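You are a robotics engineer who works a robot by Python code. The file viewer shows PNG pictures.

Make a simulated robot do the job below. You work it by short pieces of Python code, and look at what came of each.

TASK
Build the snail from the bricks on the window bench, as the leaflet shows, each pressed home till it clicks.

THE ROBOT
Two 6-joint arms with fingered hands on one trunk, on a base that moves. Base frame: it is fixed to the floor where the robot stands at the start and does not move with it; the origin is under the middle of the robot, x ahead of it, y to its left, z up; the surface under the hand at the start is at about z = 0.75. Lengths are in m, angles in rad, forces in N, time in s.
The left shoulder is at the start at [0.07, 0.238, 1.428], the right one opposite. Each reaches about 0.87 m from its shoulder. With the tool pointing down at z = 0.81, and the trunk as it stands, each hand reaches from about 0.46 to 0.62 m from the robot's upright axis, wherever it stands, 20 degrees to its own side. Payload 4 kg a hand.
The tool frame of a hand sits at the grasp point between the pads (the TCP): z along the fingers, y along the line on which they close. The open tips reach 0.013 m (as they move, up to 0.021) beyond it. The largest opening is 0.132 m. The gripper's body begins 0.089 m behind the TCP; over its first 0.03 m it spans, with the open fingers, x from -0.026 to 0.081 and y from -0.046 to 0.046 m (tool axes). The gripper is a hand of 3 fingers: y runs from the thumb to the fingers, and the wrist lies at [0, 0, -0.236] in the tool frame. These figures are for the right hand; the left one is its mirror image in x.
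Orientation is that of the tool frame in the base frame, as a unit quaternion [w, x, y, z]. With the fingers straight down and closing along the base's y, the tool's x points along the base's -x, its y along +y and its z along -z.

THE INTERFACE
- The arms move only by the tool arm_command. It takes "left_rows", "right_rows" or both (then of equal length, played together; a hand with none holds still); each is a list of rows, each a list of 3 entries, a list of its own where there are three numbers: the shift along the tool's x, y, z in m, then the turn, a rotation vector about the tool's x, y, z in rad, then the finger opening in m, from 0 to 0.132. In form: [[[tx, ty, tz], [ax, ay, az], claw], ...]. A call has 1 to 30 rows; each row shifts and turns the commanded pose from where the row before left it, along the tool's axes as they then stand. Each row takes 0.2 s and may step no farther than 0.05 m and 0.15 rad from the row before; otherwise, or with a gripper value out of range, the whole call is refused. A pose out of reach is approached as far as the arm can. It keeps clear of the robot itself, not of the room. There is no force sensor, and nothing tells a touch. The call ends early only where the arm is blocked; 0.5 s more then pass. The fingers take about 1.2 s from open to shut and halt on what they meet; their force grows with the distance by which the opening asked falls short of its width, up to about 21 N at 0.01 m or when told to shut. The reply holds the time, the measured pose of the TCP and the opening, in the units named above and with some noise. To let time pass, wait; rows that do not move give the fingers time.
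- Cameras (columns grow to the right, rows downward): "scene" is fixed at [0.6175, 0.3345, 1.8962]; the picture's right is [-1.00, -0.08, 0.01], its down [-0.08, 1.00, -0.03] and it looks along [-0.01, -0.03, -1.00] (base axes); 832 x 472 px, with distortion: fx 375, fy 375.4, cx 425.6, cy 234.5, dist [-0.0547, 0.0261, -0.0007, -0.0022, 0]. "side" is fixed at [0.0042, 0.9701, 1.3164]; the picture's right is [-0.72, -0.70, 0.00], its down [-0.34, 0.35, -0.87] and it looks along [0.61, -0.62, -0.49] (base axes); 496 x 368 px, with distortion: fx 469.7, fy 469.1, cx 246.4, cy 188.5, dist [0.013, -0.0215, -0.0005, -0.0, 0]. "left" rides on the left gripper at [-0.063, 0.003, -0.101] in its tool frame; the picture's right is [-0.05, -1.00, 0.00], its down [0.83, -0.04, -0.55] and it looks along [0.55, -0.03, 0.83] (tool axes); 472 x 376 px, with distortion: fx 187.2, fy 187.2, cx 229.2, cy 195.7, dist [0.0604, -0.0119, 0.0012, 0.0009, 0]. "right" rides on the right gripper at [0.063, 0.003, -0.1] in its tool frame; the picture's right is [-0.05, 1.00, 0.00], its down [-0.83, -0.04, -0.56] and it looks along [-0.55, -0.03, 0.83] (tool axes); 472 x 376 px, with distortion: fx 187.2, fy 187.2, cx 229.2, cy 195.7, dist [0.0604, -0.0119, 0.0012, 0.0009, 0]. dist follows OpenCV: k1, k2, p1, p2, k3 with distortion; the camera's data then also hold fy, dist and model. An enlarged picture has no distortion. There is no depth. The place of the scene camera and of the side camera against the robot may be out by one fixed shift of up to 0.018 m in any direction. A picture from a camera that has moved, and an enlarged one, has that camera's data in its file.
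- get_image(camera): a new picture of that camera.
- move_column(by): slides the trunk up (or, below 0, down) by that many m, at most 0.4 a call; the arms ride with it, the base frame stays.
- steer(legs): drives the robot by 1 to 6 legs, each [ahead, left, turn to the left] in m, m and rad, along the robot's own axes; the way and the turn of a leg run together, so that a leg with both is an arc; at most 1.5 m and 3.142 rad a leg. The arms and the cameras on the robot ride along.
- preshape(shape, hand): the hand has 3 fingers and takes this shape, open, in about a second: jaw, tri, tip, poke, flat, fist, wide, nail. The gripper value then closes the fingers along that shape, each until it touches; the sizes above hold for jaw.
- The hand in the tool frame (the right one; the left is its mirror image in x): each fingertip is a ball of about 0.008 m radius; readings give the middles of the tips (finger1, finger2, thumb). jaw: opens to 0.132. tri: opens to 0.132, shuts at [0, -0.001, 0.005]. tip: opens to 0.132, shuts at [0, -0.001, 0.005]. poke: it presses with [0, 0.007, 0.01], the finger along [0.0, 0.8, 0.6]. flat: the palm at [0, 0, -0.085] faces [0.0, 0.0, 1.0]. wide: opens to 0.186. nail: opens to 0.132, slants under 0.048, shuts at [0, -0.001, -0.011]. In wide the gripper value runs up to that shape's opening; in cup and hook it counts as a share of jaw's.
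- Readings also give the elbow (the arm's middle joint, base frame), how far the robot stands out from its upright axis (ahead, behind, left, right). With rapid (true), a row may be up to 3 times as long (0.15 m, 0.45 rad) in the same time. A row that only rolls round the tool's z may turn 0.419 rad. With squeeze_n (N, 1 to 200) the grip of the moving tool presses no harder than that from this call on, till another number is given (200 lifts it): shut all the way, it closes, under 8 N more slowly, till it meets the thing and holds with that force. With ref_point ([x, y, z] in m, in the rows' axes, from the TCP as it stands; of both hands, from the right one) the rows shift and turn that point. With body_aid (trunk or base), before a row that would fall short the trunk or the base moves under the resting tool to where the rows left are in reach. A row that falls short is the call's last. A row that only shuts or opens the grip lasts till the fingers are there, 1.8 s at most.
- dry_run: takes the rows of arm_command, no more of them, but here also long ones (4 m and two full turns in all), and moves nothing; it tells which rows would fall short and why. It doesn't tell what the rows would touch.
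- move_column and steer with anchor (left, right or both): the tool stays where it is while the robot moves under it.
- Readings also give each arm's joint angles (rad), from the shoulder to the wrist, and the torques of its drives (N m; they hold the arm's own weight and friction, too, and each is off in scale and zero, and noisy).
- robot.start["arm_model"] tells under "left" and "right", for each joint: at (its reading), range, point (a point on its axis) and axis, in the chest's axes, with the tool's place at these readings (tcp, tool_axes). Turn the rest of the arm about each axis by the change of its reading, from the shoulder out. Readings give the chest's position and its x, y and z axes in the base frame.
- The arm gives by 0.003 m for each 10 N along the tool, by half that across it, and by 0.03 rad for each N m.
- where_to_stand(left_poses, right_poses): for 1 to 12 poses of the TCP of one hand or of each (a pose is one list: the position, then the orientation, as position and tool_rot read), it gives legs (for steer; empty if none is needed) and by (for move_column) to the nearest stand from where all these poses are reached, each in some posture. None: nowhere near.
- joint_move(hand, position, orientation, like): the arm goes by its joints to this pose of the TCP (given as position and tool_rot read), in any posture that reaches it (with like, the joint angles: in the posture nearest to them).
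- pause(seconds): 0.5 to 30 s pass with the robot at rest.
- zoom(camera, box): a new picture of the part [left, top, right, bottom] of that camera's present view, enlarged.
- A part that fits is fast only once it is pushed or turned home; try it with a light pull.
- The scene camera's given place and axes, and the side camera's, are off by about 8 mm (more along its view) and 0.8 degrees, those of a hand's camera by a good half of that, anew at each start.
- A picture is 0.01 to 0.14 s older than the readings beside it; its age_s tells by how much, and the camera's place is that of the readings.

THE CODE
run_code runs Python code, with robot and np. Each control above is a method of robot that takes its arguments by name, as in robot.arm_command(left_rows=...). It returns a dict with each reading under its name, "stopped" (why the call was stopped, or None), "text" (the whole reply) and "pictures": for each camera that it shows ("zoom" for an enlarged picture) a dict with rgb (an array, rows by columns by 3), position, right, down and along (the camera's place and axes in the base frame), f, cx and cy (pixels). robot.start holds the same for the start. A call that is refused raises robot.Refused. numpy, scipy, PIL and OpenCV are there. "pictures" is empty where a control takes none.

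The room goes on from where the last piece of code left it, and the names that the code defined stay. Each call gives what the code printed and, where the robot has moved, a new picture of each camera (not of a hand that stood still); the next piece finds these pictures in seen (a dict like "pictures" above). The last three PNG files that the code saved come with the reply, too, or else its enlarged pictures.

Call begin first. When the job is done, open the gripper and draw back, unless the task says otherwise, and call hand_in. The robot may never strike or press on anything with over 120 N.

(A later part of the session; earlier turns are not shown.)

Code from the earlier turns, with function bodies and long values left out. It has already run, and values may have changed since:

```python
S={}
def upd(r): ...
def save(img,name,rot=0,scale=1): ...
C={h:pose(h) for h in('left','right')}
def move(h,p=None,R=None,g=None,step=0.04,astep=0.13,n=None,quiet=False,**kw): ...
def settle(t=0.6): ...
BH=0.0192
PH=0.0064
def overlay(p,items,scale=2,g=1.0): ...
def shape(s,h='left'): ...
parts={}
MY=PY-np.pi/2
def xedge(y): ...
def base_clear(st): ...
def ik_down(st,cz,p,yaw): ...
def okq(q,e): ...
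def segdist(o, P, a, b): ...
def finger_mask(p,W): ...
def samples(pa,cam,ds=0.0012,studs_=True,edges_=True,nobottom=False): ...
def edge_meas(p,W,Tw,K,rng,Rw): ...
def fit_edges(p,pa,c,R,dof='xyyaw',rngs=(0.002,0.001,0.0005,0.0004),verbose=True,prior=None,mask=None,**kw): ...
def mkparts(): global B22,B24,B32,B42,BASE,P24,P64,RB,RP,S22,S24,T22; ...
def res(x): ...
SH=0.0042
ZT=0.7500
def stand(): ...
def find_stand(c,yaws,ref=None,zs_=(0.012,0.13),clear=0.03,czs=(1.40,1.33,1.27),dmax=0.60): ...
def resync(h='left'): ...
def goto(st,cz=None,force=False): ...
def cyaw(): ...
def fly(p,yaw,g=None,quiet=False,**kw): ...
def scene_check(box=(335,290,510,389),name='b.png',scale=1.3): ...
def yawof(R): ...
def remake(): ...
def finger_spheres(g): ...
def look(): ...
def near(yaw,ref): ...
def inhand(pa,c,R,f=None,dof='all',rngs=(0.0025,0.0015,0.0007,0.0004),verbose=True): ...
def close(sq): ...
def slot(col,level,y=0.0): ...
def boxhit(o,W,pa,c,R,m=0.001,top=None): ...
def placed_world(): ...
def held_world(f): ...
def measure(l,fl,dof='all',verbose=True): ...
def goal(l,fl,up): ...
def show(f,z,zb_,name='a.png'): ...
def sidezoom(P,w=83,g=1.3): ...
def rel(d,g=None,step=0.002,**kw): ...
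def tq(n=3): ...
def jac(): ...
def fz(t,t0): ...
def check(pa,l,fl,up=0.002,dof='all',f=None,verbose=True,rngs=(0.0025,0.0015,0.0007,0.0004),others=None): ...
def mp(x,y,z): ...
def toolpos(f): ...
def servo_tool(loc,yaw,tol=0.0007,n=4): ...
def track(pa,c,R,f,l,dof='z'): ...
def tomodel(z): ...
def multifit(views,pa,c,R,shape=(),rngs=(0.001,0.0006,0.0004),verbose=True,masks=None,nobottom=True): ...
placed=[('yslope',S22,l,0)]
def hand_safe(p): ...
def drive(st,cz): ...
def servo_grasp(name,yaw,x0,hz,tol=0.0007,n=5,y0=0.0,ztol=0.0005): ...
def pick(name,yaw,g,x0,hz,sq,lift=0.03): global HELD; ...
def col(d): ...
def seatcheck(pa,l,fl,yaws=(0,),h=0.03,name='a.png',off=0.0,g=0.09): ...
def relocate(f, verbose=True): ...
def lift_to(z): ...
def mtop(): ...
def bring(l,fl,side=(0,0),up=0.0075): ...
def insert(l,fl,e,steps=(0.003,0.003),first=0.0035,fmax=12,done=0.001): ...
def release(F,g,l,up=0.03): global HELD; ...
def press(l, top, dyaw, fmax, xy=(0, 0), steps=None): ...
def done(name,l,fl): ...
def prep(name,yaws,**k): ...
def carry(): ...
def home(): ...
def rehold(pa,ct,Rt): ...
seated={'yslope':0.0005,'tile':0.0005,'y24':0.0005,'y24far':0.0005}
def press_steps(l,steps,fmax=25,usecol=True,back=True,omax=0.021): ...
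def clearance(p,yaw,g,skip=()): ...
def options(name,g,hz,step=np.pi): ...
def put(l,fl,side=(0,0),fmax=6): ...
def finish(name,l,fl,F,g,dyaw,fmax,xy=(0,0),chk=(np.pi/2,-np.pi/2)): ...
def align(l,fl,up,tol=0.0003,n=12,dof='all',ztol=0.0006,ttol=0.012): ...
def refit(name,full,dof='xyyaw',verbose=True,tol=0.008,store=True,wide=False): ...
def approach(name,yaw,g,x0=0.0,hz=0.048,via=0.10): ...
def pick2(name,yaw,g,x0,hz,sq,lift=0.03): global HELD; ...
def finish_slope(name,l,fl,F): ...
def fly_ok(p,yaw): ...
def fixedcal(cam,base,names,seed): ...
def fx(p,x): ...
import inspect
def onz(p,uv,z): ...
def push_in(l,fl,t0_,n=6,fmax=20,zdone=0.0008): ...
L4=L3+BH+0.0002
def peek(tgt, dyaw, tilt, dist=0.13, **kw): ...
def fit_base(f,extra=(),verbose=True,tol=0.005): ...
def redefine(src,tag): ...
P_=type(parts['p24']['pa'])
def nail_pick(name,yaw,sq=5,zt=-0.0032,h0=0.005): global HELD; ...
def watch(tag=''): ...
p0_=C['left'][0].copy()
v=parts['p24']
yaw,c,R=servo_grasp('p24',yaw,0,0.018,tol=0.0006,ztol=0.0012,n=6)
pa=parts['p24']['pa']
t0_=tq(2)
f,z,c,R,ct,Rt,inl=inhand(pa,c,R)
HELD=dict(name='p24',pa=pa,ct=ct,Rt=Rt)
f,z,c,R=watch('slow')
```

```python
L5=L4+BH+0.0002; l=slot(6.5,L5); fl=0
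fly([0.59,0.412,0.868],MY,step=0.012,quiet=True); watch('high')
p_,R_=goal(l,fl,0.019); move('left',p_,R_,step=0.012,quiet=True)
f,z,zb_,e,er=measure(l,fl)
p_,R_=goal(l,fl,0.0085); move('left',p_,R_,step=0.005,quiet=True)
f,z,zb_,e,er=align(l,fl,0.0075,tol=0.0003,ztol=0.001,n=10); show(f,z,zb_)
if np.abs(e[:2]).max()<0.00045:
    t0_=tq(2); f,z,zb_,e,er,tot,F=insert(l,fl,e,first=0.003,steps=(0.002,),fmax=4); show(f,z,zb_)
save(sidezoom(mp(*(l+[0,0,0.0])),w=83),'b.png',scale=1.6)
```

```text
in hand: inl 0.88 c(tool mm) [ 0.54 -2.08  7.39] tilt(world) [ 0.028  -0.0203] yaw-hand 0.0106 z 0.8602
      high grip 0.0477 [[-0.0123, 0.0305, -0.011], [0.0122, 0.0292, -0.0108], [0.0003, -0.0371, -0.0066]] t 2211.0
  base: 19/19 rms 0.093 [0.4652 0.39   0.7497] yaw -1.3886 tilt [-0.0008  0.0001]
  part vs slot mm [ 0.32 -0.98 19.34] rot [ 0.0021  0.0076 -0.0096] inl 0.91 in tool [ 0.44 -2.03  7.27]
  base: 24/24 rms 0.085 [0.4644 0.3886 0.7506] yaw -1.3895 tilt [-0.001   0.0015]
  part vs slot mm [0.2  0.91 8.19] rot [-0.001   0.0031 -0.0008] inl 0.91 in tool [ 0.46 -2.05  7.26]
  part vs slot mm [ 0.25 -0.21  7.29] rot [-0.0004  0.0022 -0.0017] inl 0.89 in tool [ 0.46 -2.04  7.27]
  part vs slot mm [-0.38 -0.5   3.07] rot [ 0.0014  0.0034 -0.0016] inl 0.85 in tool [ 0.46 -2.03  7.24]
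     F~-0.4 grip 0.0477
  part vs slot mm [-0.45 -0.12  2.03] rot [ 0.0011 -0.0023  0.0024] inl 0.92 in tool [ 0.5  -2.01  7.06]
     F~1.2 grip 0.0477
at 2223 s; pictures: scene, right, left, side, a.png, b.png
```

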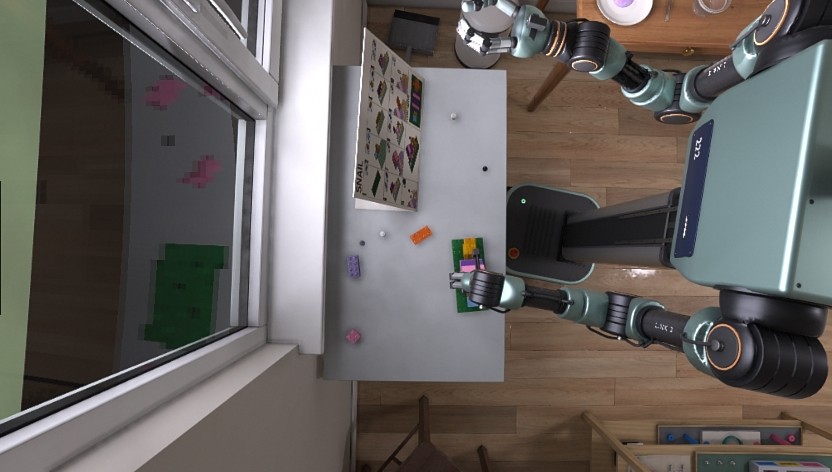

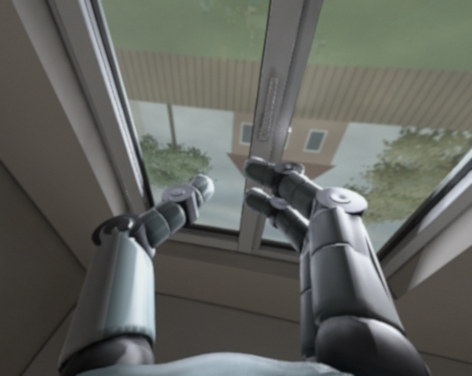

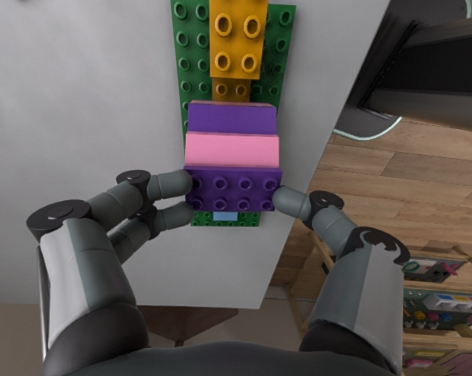

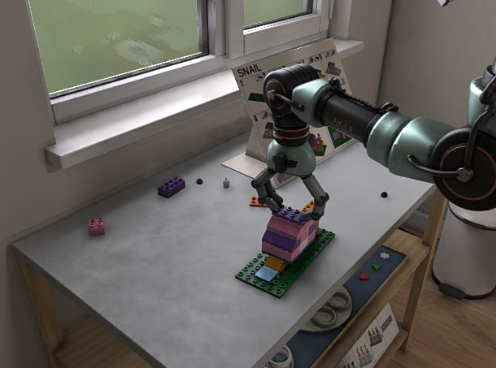

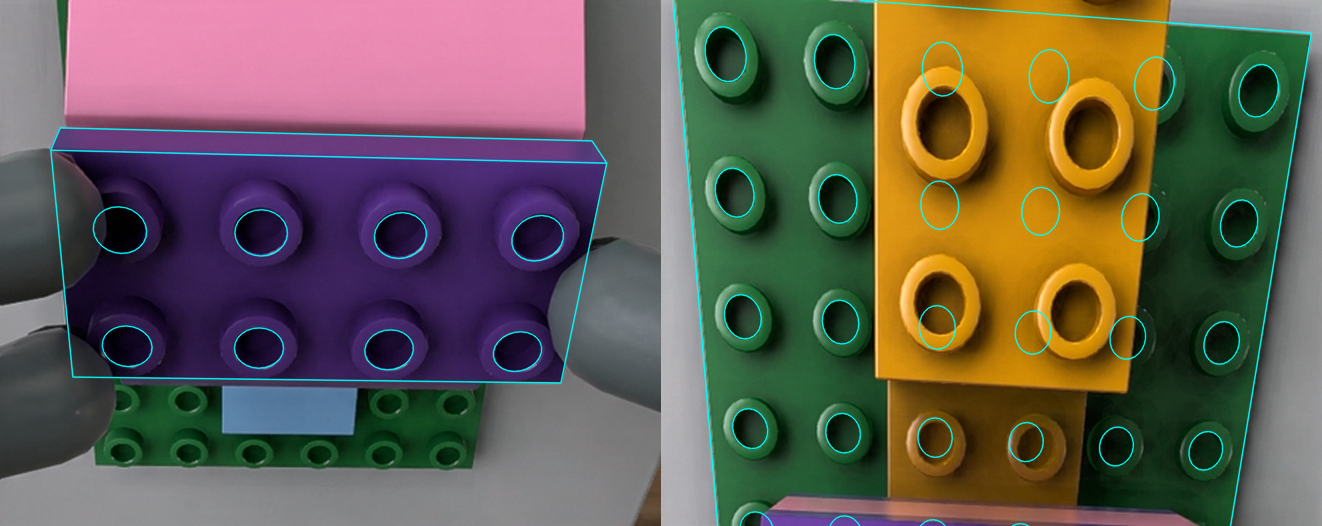

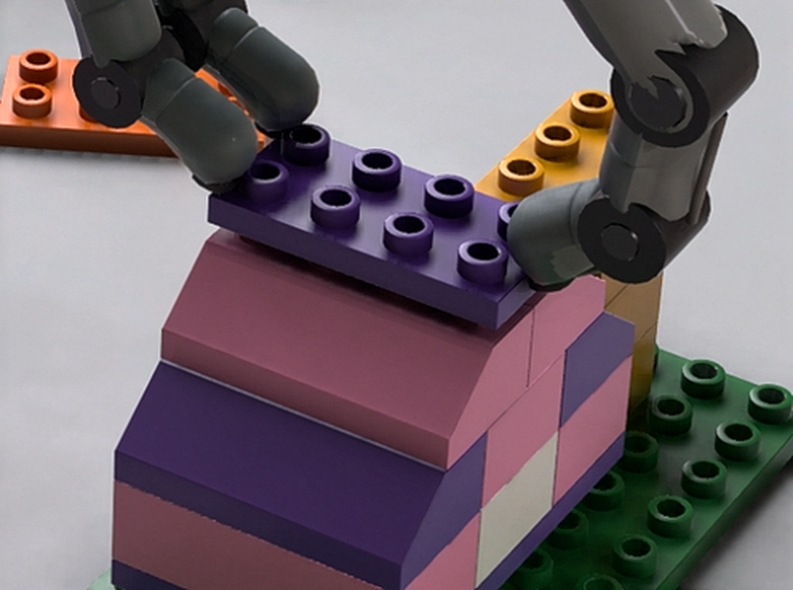

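```python
for i in range(5):
    col(-0.003); f,z,zb_,e,er=measure(l,fl,verbose=False); F=fz(tq(2),t0_); print('     F~%.1f'%F,'grip',S['left_grip_width'],S['left_fingertips'])
    if e[2]<0.0002 or F>13 or np.abs(er[:2]).max()>0.05: break
show(f,z,zb_); save(sidezoom(mp(*(l+[0,0,0.0])),w=83),'b.png',scale=1.6)
```

```text
part vs slot mm [-0.39 -0.09  1.8 ] rot [ 0.0038 -0.0069  0.0021] inl 0.91 in tool [ 0.49 -2.13  6.49]
     F~5.0 grip 0.0476 [[-0.0123, 0.0305, -0.011], [0.0117, 0.0303, -0.0118], [0.0003, -0.0371, -0.0066]]
  part vs slot mm [-0.41 -0.11  1.43] rot [ 0.0071 -0.0073  0.0023] inl 0.89 in tool [ 0.59 -2.45  5.95]
     F~7.3 grip 0.0478 [[-0.0123, 0.0305, -0.011], [0.0117, 0.0303, -0.0118], [0.0009, -0.0369, -0.0062]]
  part vs slot mm [-0.43 -0.09  0.99] rot [ 0.0126 -0.0118  0.0036] inl 0.89 in tool [ 0.62 -2.76  5.48]
     F~10.6 grip 0.0477 [[-0.0117, 0.0301, -0.0126], [0.0117, 0.0303, -0.0118], [-0.0002, -0.0377, -0.0075]]
  part vs slot mm [-0.36 -0.1  -0.73] rot [ 0.0117 -0.0301  0.0039] inl 0.92 in tool [ 0.47 -2.89  5.23]
     F~12.0 grip 0.0477 [[-0.0117, 0.0301, -0.0126], [0.0117, 0.0303, -0.0118], [-0.0002, -0.0377, -0.0075]]
at 2232 s; pictures: scene, right, left, side, a.png, b.png
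```

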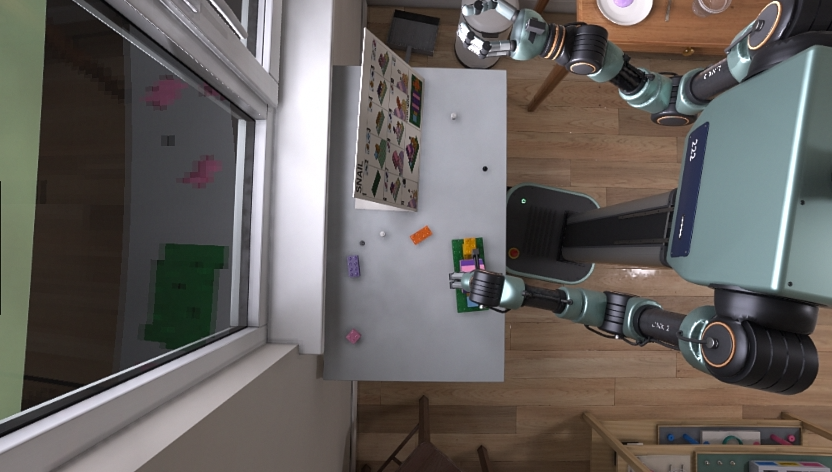

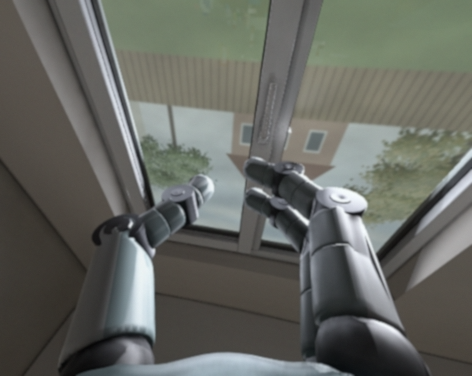

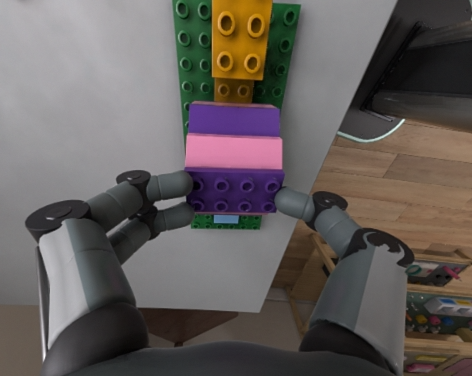

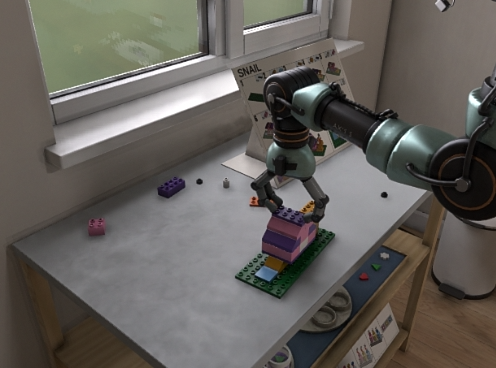

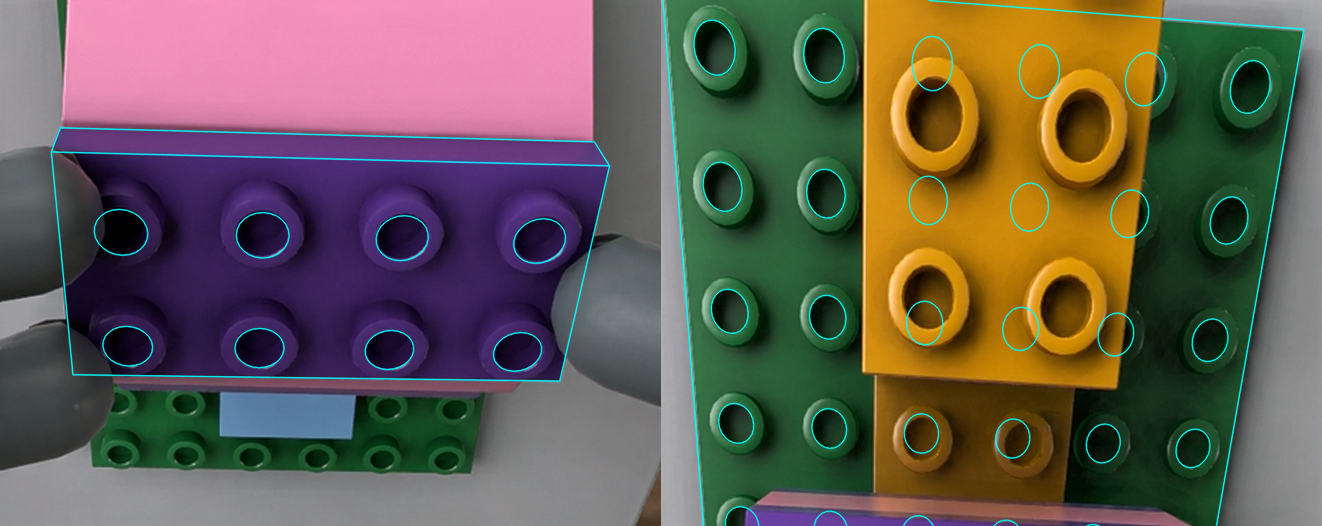

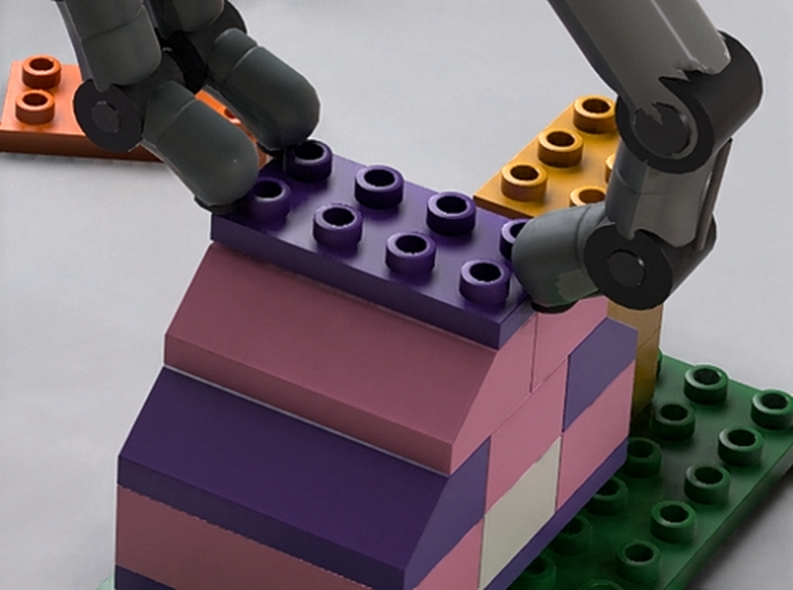

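```python
col(0.009); move('left',g=0.066,quiet=True); settle(0.6); HELD={}
col(0.012); look(); rel([0,0,0.035],step=0.012); look()
done('p24',l,0); pa=placed[-1][1]
shape('jaw'); look()
press(l,pa.h+SH+0.003,np.pi/2,24,xy=(0,0),steps=[0.010,0.005]+[0.004]*8)
mv=seatcheck(pa,l,0,(np.pi/2,-np.pi/2),h=0.042,off=0.015)
lift_to(ZT+mtop()+0.05); save(sidezoom(mp(0.0,0,0.065),w=83),'b.png',scale=1.6)
```

```text
press from [ 1.4  0.1 31.7]
  down 10 tool [ 1.5  0.  22.9] F~2.2 tipz [3.9, 3.5, 1.9] 
  down 15 tool [ 2.  -0.  22.3] F~8.4 tipz [4.1, 4.2, 0.1] 
  down 19 tool [-0.1  0.1 20.1] F~11.2 tipz [4.9, 3.8, 0.1] 
  down 23 tool [-0.   0.  19.7] F~14.3 tipz [4.9, 3.8, 0.1] 
  down 27 tool [ 0.  -0.  19.5] F~21.6 tipz [4.9, 3.6, 0.1] 
  down 31 tool [-0.  -0.  19.4] F~25.8 tipz [4.9, 3.6, 0.1] 
  seat: offset mm [-0.    0.   -0.87] rot [0.0078 0.011  0.    ] inl 0.90
  seat: offset mm [-0.   -0.   -0.24] rot [-0.015   0.0327 -0.0001] inl 0.78
  multi [ 0.16  0.19 -0.49] [-0.0012  0.0075  0.0004] 0.108
at 2276 s; pictures: scene, right, left, side, a.png, b.png
```

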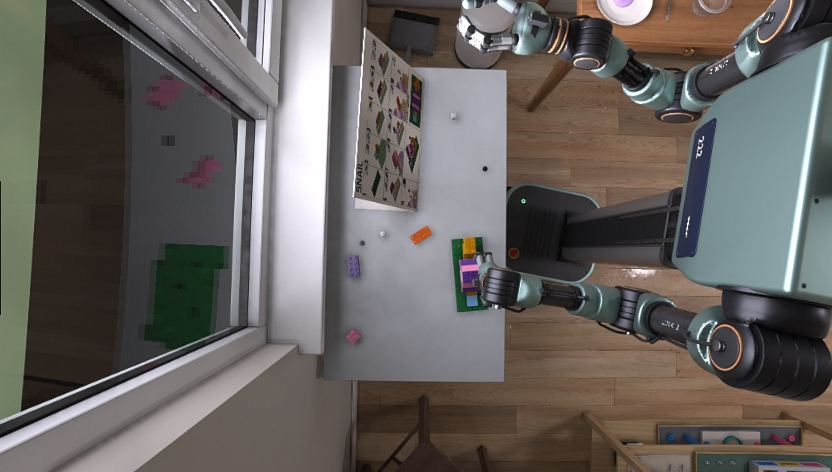

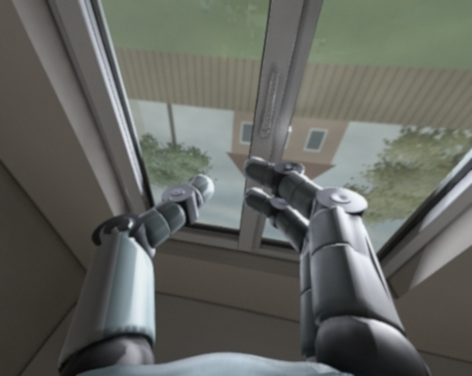

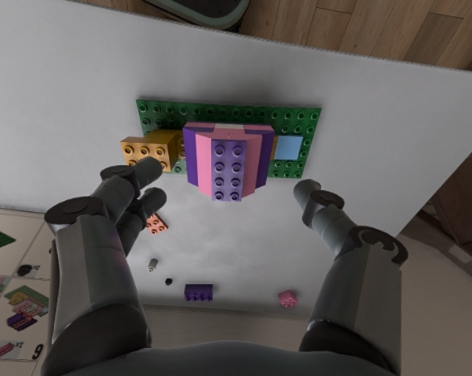

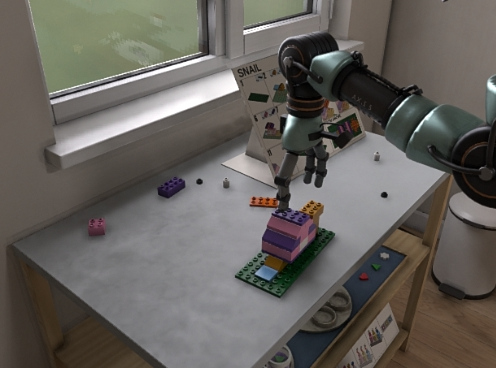

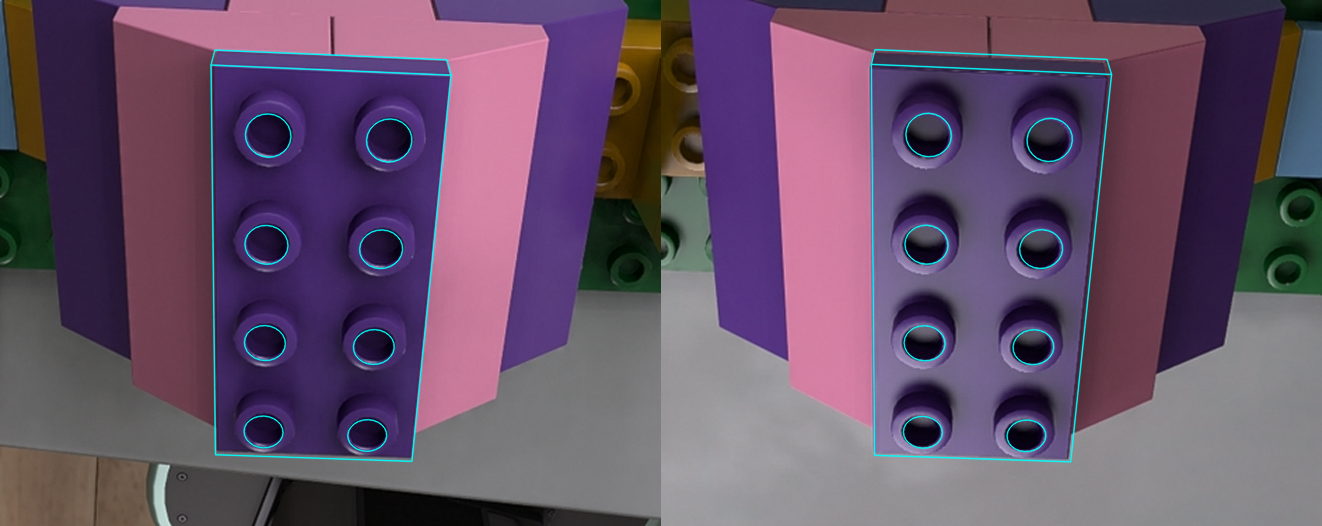

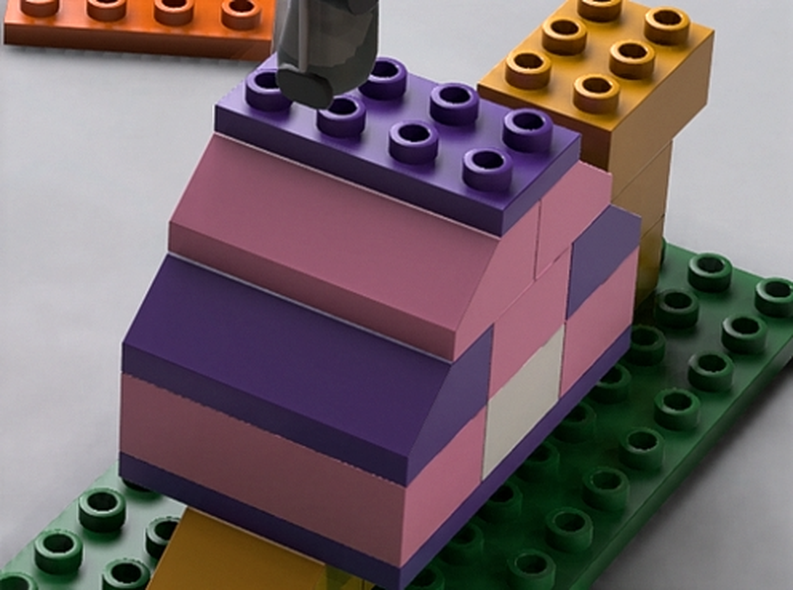

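```python
seated['p24']=-0.0004
lift_to(0.905)
src=inspect.getsource(carry).replace("if p[2]<0.885: fly([p[0],p[1],0.89]","if p[2]<0.90: fly([p[0],p[1],0.905]").replace("[x,y,0.90]","[x,y,0.905]"); redefine(src,'carry2')
st=(0.07,0.10,-0.1); v=parts['orange']; yaw=2.238-2*np.pi
print(base_clear(st),[np.round(ik_down(st,1.39,p_,y_)[0],2) for p_,y_ in((v['c']+[0,0,0.007],yaw),(v['c']+[0,0,0.1],yaw),(mp(0.08,0,0.075),MY),(mp(0.08,0,0.15),MY))])
drive(st,1.39)
v['yaw']=yaw
fly([0.60,0.35,0.88],-3.0,g=0.072,quiet=True); fly([0.615,0.30,0.83],yaw,quiet=True)
shape('nail'); move('left',g=0.072,quiet=True,squeeze_n=200); settle(0.6)
f=look(); z,c,R,inl=refit('orange',f,wide=True); assert inl>0.7; yaw=near(v['yaw'],yaw)
print(clearance(v['c']+[0,0,0.015],yaw,0.09,('orange',)))
fly(v['c']+[0,0,0.04],yaw,quiet=True,step=0.02); f=look(); z,c,R,inl=refit('orange',f); yaw=near(v['yaw'],yaw)
save(overlay(z,[(v['pa'],c,R)],scale=1.3,g=1.2),'a.png')
```

```text
0.04416457951673443 [array([ 0.48, -0.  ,  0.  ,  0.76,  0.  , -1.25, -2.37]), array([ 0.39,  0.  ,  0.  ,  1.21,  0.  , -1.6 , -2.37]), array([-0.09,  0.04,  0.  ,  1.73,  0.04, -1.64,  0.28]), array([-0.07,  0.05,  0.  ,  1.94,  0.06, -1.88,  0.29])]
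stand (0.0638, 0.1011, -0.096) chest z 1.3915 hand [0.5392 0.3989 0.9059] clear 0.051
  orange inl 0.96 [0.626  0.2825 0.7487] yaw 2.2368 shift mm [ 0.4 -0.1 -1.3] dyaw -0.001
[(42.2, 'base'), (48.2, 'leaflet')]
  orange inl 0.98 [0.6262 0.2825 0.75  ] yaw 2.2381 shift mm [0.2 0.  0. ] dyaw 0.001
at 2294 s; pictures: scene, right, left, side, a.png
```

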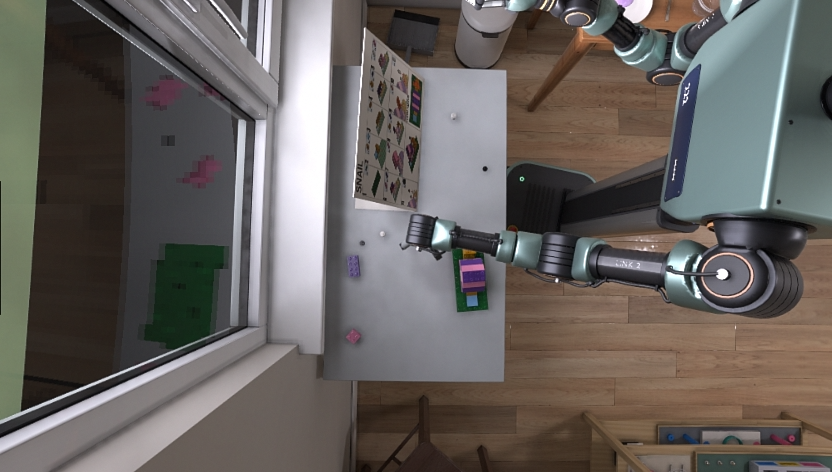

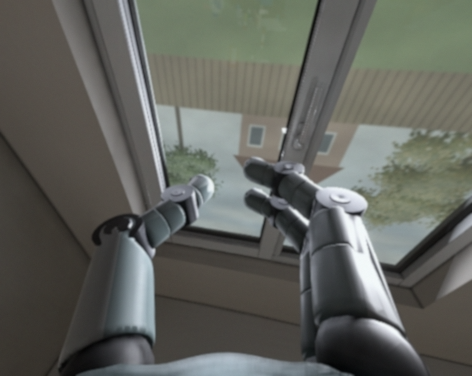

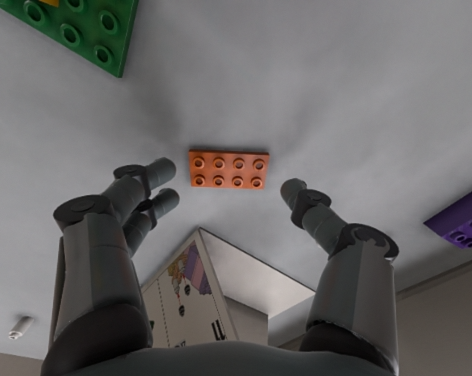

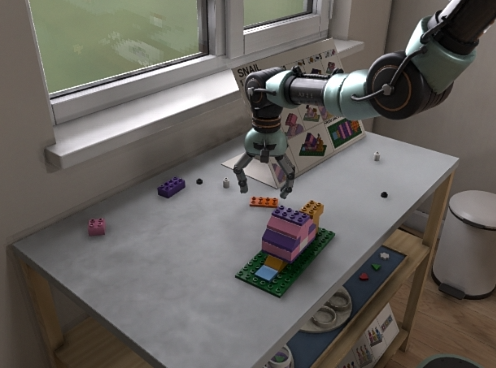

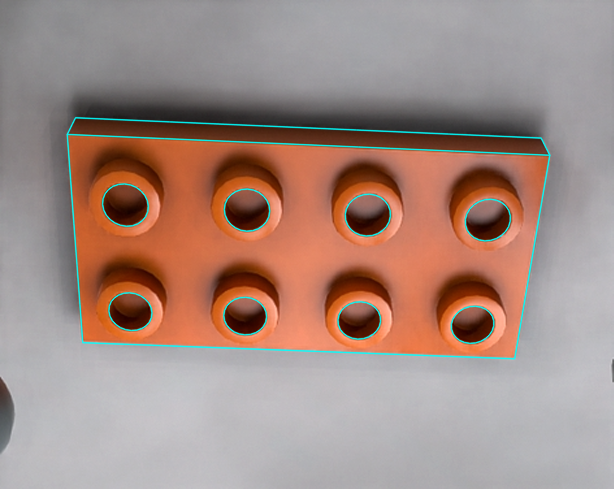

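```python
pa=v['pa']
fly(v['c']+[0,0,0.024],yaw,quiet=True,step=0.01)
yaw,c,R=servo_grasp('orange',yaw,0,0.018,tol=0.0006,ztol=0.0008,n=7)
t0_=tq(2); col(-0.011); settle(0.5); print('F~%.1f'%fz(tq(2),t0_),S['left_fingertips'])
close(6); print('F~%.1f'%fz(tq(2),t0_))
f,z,c,R,ct,Rt,inl=inhand(pa,c,R); HELD=dict(name='orange',pa=pa,ct=ct,Rt=Rt)
for d in (0.003,0.003,0.004,0.005): col(d); f,z,c,R=watch('lift')
for i in range(2): upd(robot.pause(seconds=4)); f,z,c,R=watch('pause')
save(overlay(z,[(HELD['pa'],c,R)],scale=1.3,g=1.2),'a.png'); save(sidezoom(c,w=83),'b.png',scale=1.6)
```

```text
grasp err [ 0.83 -0.42 -5.86] dyaw -0.003 inl 0.99 z 0.7495
  grasp err [ 0.01 -0.05 -0.77] dyaw 0.005 inl 0.99 z 0.7495
F~7.6 [[-0.0122, 0.0446, 0.0045], [0.0131, 0.0437, 0.0052], [0.0004, -0.045, 0.0041]]
  grip 0.0529 [[-0.0117, 0.0331, -0.0091], [0.0125, 0.0335, -0.0086], [0.0, -0.0391, -0.0033]]
F~1.9
  in hand: inl 0.98 c(tool mm) [-0.78 -2.46  6.81] tilt(world) [-0.0311  0.0491] yaw-hand -0.0018 z 0.7515
  in hand: inl 0.97 c(tool mm) [-0.87 -3.46  6.36] tilt(world) [-0.0375  0.0699] yaw-hand -0.0020 z 0.7529
      lift grip 0.0499 [[-0.0121, 0.0328, -0.011], [0.0124, 0.0316, -0.0107], [0.0002, -0.0383, -0.0063]] t 2303.9
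  in hand: inl 0.98 c(tool mm) [-0.83 -2.92  6.44] tilt(world) [-0.0361  0.0688] yaw-hand -0.0021 z 0.7565
      lift grip 0.0498 [[-0.0121, 0.0328, -0.011], [0.0124, 0.0316, -0.0107], [0.0002, -0.0383, -0.0063]] t 2305.0
  in hand: inl 0.96 c(tool mm) [-0.87 -2.89  6.4 ] tilt(world) [-0.0359  0.0691] yaw-hand -0.0022 z 0.7606
      lift grip 0.0498 [[-0.0121, 0.0328, -0.011], [0.0124, 0.0316, -0.0107], [0.0002, -0.0383, -0.0063]] t 2306.3
  in hand: inl 0.96 c(tool mm) [-0.89 -2.88  6.37] tilt(world) [-0.0353  0.0701] yaw-hand -0.0030 z 0.7657
      lift grip 0.0498 [[-0.0121, 0.0328, -0.011], [0.0124, 0.0316, -0.0107], [0.0002, -0.0383, -0.0063]] t 2307.6
  in hand: inl 0.45 c(tool mm) [-9.39 -3.08  0.98] tilt(world) [0.2515 0.408 ] yaw-hand -0.2117 z 0.7710
      pause grip 0.0 [[-0.0116, 0.0036, -0.011], [0.0124, 0.0037, -0.0113], [-0.0007, -0.0066, -0.0125]] t 2312.4
Traceback (most recent call last):
  File "code152", line 8, in <module>
    for i in range(2): upd(robot.pause(seconds=4)); f,z,c,R=watch('pause')
                                                            ~~~~~^^^^^^^^^
  File "code143", line 13, in watch
    assert inl>0.6,'lost it'
           ^^^^^^^
AssertionError: lost it
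at 2312 s; pictures: scene, right, left, side, 4867_zoom.png, 4871_zoom.png, 4875_zoom.png
```

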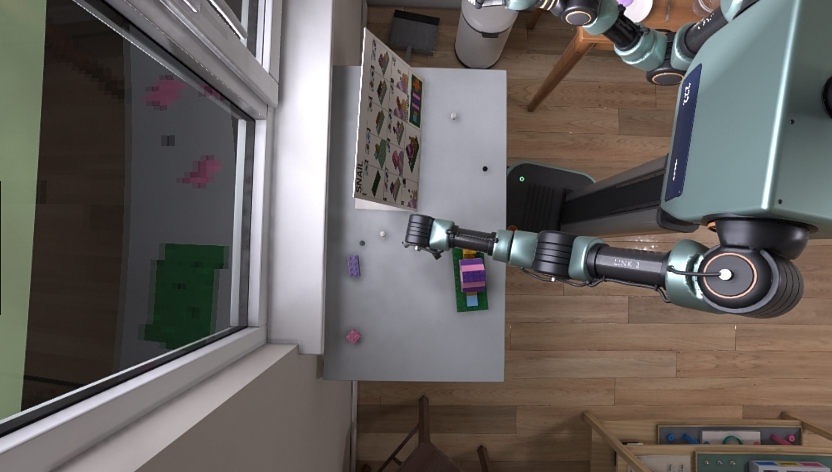

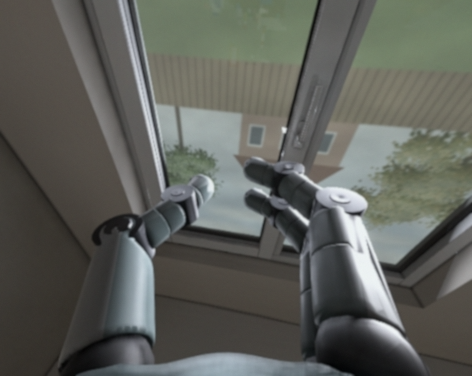

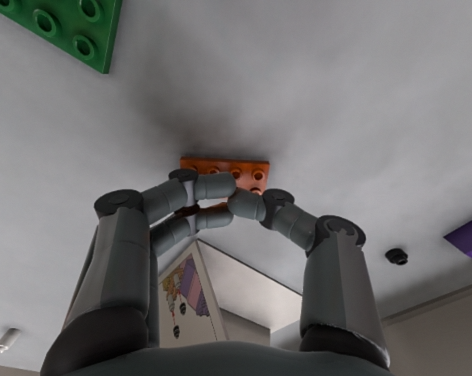

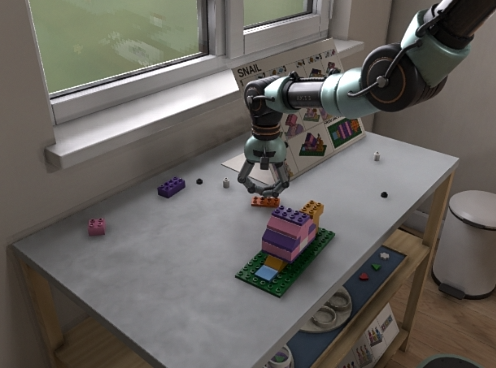

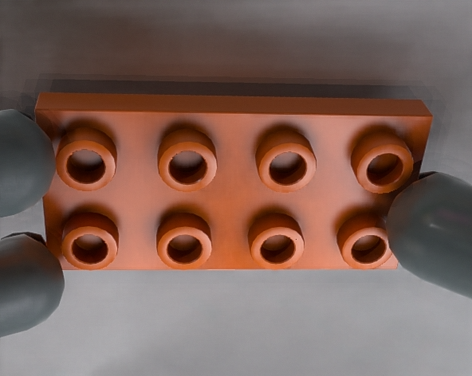

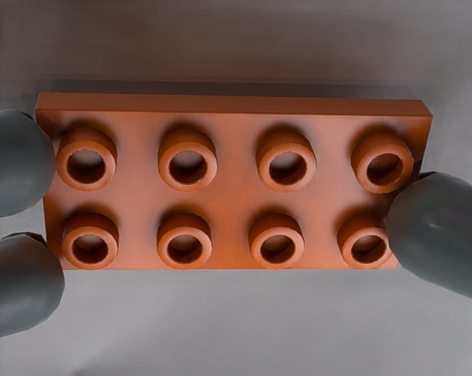

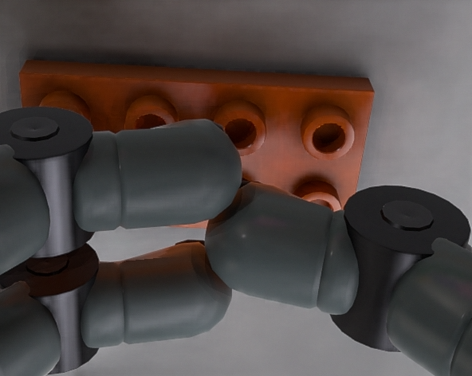

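```python
HELD={}
rel([0,0,0.03],step=0.012); move('left',g=0.072,quiet=True,squeeze_n=200); settle(0.8)
f=look(); z,c,R,inl=refit('orange',f,wide=True)
print(robot.start['arm_model']['left']['range'] if 'range' in robot.start['arm_model']['left'] else [j.get('range') for j in robot.start['arm_model']['left'].get('joints',[])])
for st in (stand(),(0.04,0.20,-0.2),(0.04,0.22,-0.35),(0.03,0.28,-0.3)):
    print(np.round(st,3),round(base_clear(st),3))
    for p_,y_ in ((parts['orange']['c']+[0,0,0.006],-4.045),(mp(-0.082,0.10,0.01),-4.53),(mp(-0.082,0,0.02),-4.53),(mp(-0.082,0,0.13),-4.53),(mp(0.08,0,0.075),MY),(mp(0.08,0,0.14),MY)):
        q,e=ik_down(st,1.39,p_,y_); print('   ',np.round(p_,3),np.round(q,2),okq(q,e))
```

```text
orange inl 0.93 [0.6245 0.2798 0.75  ] yaw 2.2368 shift mm [-1.7 -3.3  0. ] dyaw -0.001
[[-1.15192, 2.96706], [-0.40143, 2.56563], [0.0, 0.0], [0.03491, 2.51327], [-2.86234, 2.86234], [-2.00713, 2.00713], [-3.00197, 3.00197]]
[ 0.064  0.101 -0.096] 0.051
    [0.625 0.28  0.756] [ 0.52 -0.01  0.    0.7  -0.01 -1.22 -2.37] True
    [0.55  0.486 0.759] [ 0.21  0.39  0.    1.05  0.4  -1.3  -3.06] False
    [0.451 0.468 0.769] [-0.17  0.46  0.    1.5   0.47 -1.34 -2.9 ] True
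    [0.451 0.469 0.879] [-0.25  0.7   0.    1.86  0.67 -1.55 -2.68] True
    [0.48  0.309 0.825] [-0.07  0.03  0.    1.7   0.03 -1.64  0.27] True
    [0.48  0.309 0.89 ] [-0.05  0.04  0.    1.89  0.04 -1.84  0.28] True
[ 0.04  0.2  -0.2 ] 0.057
    [0.625 0.28  0.756] [ 0.65 -0.07  0.    0.48 -0.06 -1.13 -2.21] True
    [0.55  0.486 0.759] [ 0.15  0.31  0.    1.17  0.32 -1.34 -2.88] True
    [0.451 0.468 0.769] [-0.18  0.32  0.    1.58  0.32 -1.4  -2.76] True
    [0.451 0.469 0.879] [-0.22  0.48  0.    1.94  0.47 -1.68 -2.59] True
    [0.48  0.309 0.825] [-0.02 -0.13  0.    1.64 -0.13 -1.63  0.36] True
    [0.48  0.309 0.89 ] [-0.01 -0.16  0.    1.83 -0.16 -1.83  0.33] True
[ 0.04  0.22 -0.35] 0.043
    [0.625 0.28  0.756] [ 0.46  0.03  0.    0.8   0.03 -1.26 -2.15] True
    [0.55  0.486 0.759] [-0.02  0.45  0.    1.3   0.47 -1.31 -2.73] True
    [0.451 0.468 0.769] [-0.34  0.44  0.    1.67  0.43 -1.33 -2.57] True
    [0.451 0.469 0.879] [-0.43  0.73  0.    2.03  0.65 -1.5  -2.31] True
    [0.48  0.309 0.825] [-0.1  -0.01  0.    1.74 -0.01 -1.64  0.52] True
    [0.48  0.309 0.89 ] [-0.09 -0.01  0.    1.93 -0.01 -1.85  0.52] True
[ 0.03  0.28 -0.3 ] 0.053
    [0.625 0.28  0.756] [ 0.8  -0.1   0.    0.19 -0.08 -0.99 -2.06] False
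    [0.55  0.486 0.759] [ 0.11  0.25  0.    1.25  0.26 -1.37 -2.74] True
    [0.451 0.468 0.769] [-0.19  0.2   0.    1.63  0.2  -1.44 -2.65] True
    [0.451 0.469 0.879] [-0.22  0.31  0.    1.99  0.31 -1.75 -2.53] True
    [0.48  0.309 0.825] [ 0.02 -0.22  0.    1.58 -0.22 -1.61  0.47] False
    [0.48  0.309 0.89 ] [ 0.03 -0.27  0.    1.78 -0.28 -1.8   0.41] False
at 2316 s; pictures: scene, left, side, 4882_zoom.png
```

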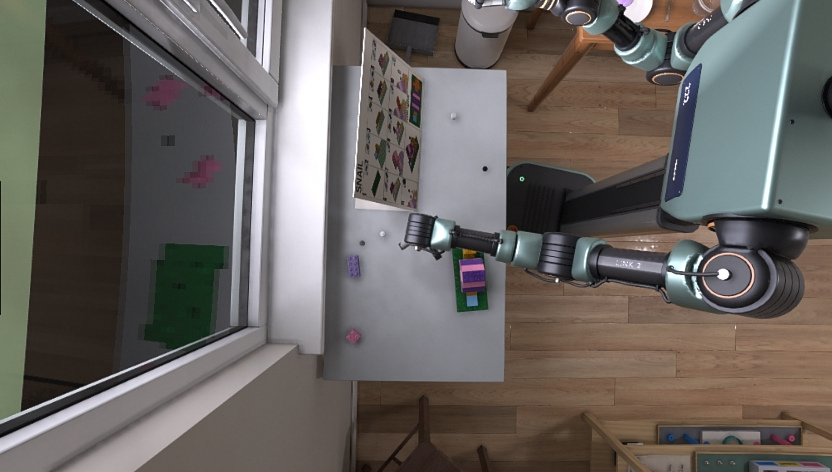

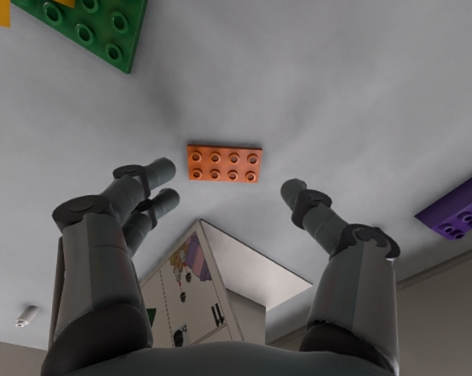

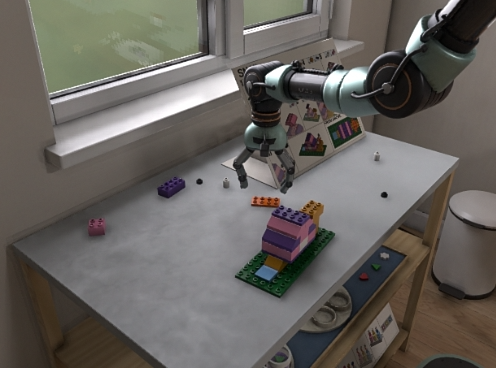

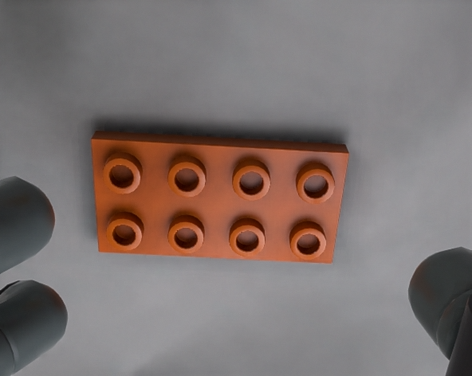

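```python
fly([0.61,0.30,0.90],-3.5,quiet=True)
drive((0.04,0.22,-0.35),1.39)
v=parts['orange']; pa=v['pa']; yaw=near(v['yaw'],-4.0)
fly([0.60,0.35,0.89],-3.0,quiet=True); fly([0.615,0.30,0.83],yaw,quiet=True)
move('left',g=0.052,quiet=True); settle(0.8); print(S['left_grip_width'],S['left_fingertips'])
fly(v['c']+[0,0,0.04],yaw,quiet=True,step=0.02); f=look(); z,c,R,inl=refit('orange',f,wide=True); yaw=near(v['yaw'],yaw)
fly(v['c']+[0,0,0.019],yaw,quiet=True,step=0.01)
tp=np.array(S['left_fingertips']); ymid=((tp[0,1]+tp[1,1])/2+tp[2,1])/2; print('mid',ymid)
yaw,c,R=servo_grasp('orange',yaw,0,0.015,tol=0.0004,ztol=0.0015,n=9,y0=0.0007)
f=look(); z,c,R,inl=refit('orange',f,'xyzyaw',store=False)
save(overlay(z,[(pa,c,R)],scale=1.6,g=1.2),'a.png'); save(sidezoom(c+[0,0,0.01],w=83),'b.png',scale=1.8)
```

```text
stand (0.0441, 0.2162, -0.347) chest z 1.3938 hand [0.5705 0.3921 0.9039] clear 0.039
0.0522 [[-0.0115, 0.0345, -0.0077], [0.012, 0.0343, -0.0084], [0.0005, -0.0348, -0.0091]]
  orange inl 0.95 [0.6232 0.2795 0.75  ] yaw 2.2348 shift mm [-1.3 -0.3  0. ] dyaw -0.002
mid -0.0001999999999999988
  grasp err [-0.34 -0.69 -4.05] dyaw -0.001 inl 0.99 z 0.7490
  grasp err [ 0.55 -0.15  0.36] dyaw -0.001 inl 0.99 z 0.7492
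  grasp err [-0.12  0.17  0.38] dyaw -0.001 inl 0.99 z 0.7500
  orange inl 0.99 [0.6241 0.2804 0.75  ] yaw 2.2348 shift mm [-0.1 -0.  -0. ] dyaw -0.000
at 2337 s; pictures: scene, right, left, side, a.png, b.png
```

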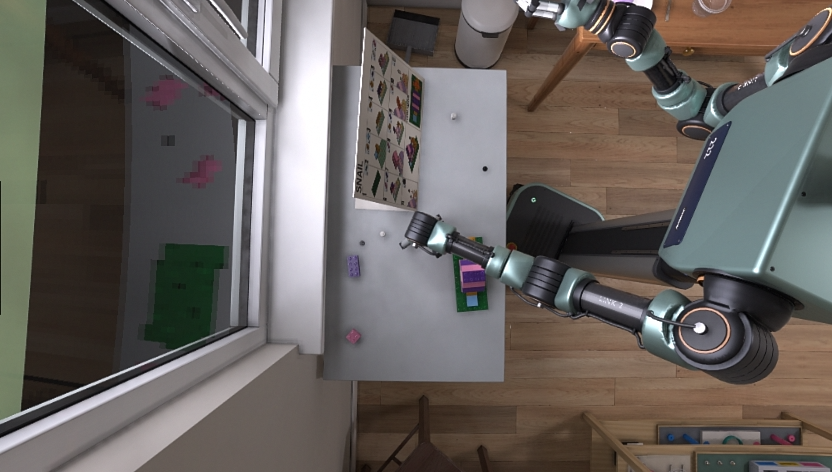

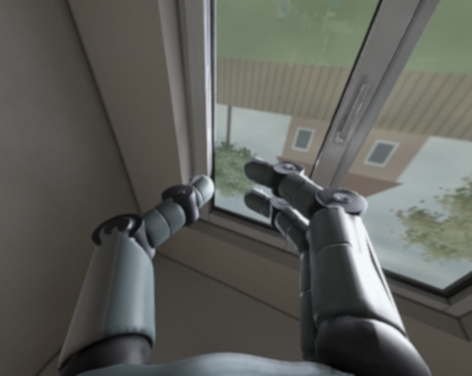

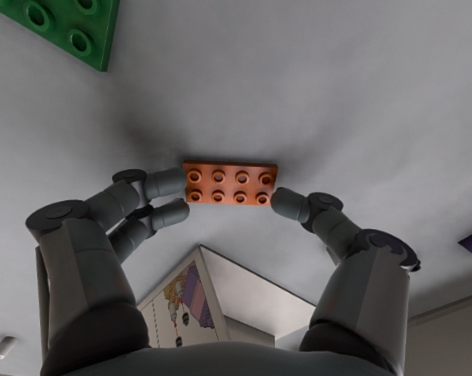

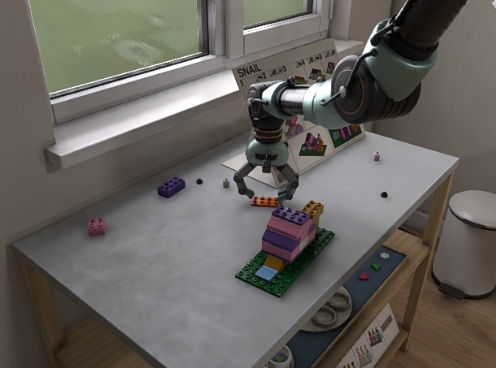

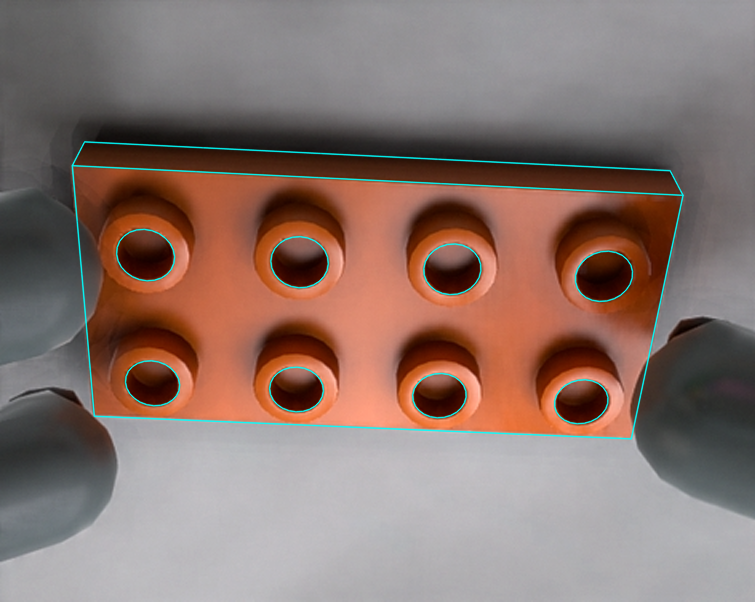

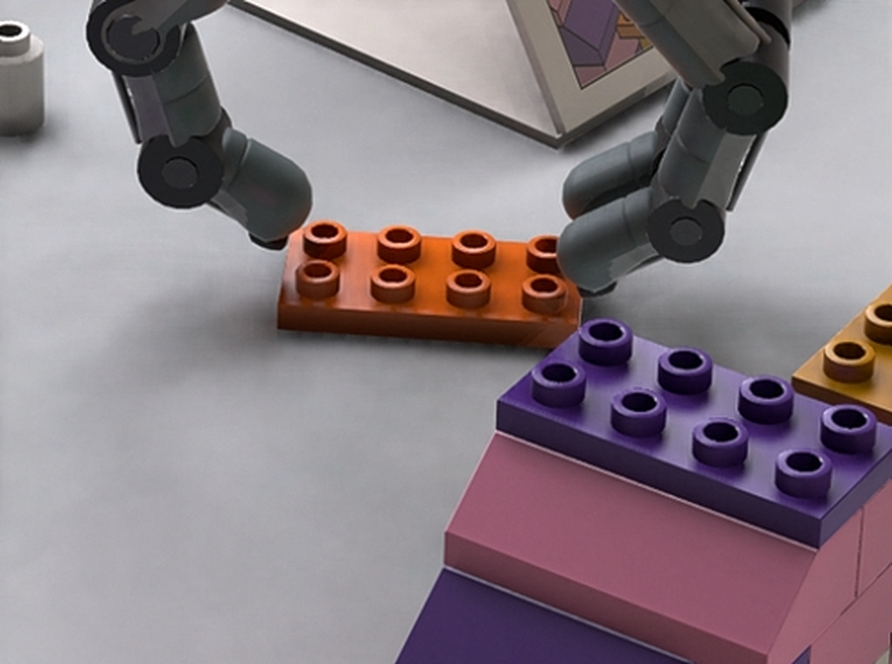

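```python
move('left',g=0.050,quiet=True); settle(1.0); print(S['left_grip_width'],S['left_fingertips'])
f=look(); z,c,R,inl=refit('orange',f,'xyzyaw',store=False); t0_=tq(2)
col(0.0052-(f['pt'][2]-c[2])); f=look(); z,c,R,inl=refit('orange',f,'xyzyaw',store=False)
print('  tcp over part',np.round((f['pt']-c)*1000,2),'F~%.1f'%fz(tq(2),t0_),S['left_fingertips'])
i1=sidezoom(c+[0,0,0.01],w=83)
close(5)
f,z,c,R,ct,Rt,inl=inhand(pa,c,R); HELD=dict(name='orange',pa=pa,ct=ct,Rt=Rt)
for d in (0.003,0.003,0.003): col(d); f,z,c,R=watch('lift')
save(overlay(z,[(pa,c,R)],scale=1.6,g=1.2),'a.png'); save(np.hstack([i1,sidezoom(c+[0,0,0.01],w=83)]),'b.png',scale=1.5)
```

```text
0.0504 [[-0.0114, 0.0335, -0.01], [0.0114, 0.0329, -0.0084], [0.0001, -0.0344, -0.0102]]
  orange inl 0.97 [0.6242 0.2805 0.75  ] yaw 2.2352 shift mm [-0.  0. -0.] dyaw 0.000
  orange inl 0.98 [0.6249 0.2801 0.749 ] yaw 2.2332 shift mm [ 0.8 -0.4 -1. ] dyaw -0.002
  tcp over part [-1.36 -0.82  6.5 ] F~1.4 [[-0.0114, 0.0335, -0.01], [0.0121, 0.0331, -0.0099], [0.0001, -0.0344, -0.0102]]
  grip 0.0494 [[-0.0116, 0.0315, -0.0105], [0.0125, 0.0326, -0.0102], [-0.0006, -0.0337, -0.0109]]
  in hand: inl 0.97 c(tool mm) [ 0.16 -0.98  6.22] tilt(world) [0.0094 0.0025] yaw-hand -0.0013 z 0.7493
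  in hand: inl 0.97 c(tool mm) [ 0.13 -0.78  6.65] tilt(world) [ 0.0196 -0.0115] yaw-hand -0.0035 z 0.7513
      lift grip 0.0494 [[-0.0116, 0.0315, -0.0105], [0.0125, 0.0326, -0.0102], [0.0003, -0.0337, -0.0107]] t 2344.9
  in hand: inl 0.96 c(tool mm) [ 0.13 -0.78  6.65] tilt(world) [ 0.0196 -0.0095] yaw-hand -0.0031 z 0.7547
      lift grip 0.0494 [[-0.0116, 0.0315, -0.0105], [0.0125, 0.0326, -0.0102], [0.0003, -0.0337, -0.0107]] t 2346.2
  in hand: inl 0.97 c(tool mm) [ 0.25 -0.75  6.73] tilt(world) [ 0.0098 -0.0201] yaw-hand -0.0035 z 0.7576
      lift grip 0.0494 [[-0.0116, 0.0315, -0.0105], [0.0125, 0.0326, -0.0102], [0.0003, -0.0337, -0.0107]] t 2347.5
at 2347 s; pictures: scene, side, a.png, b.png
```

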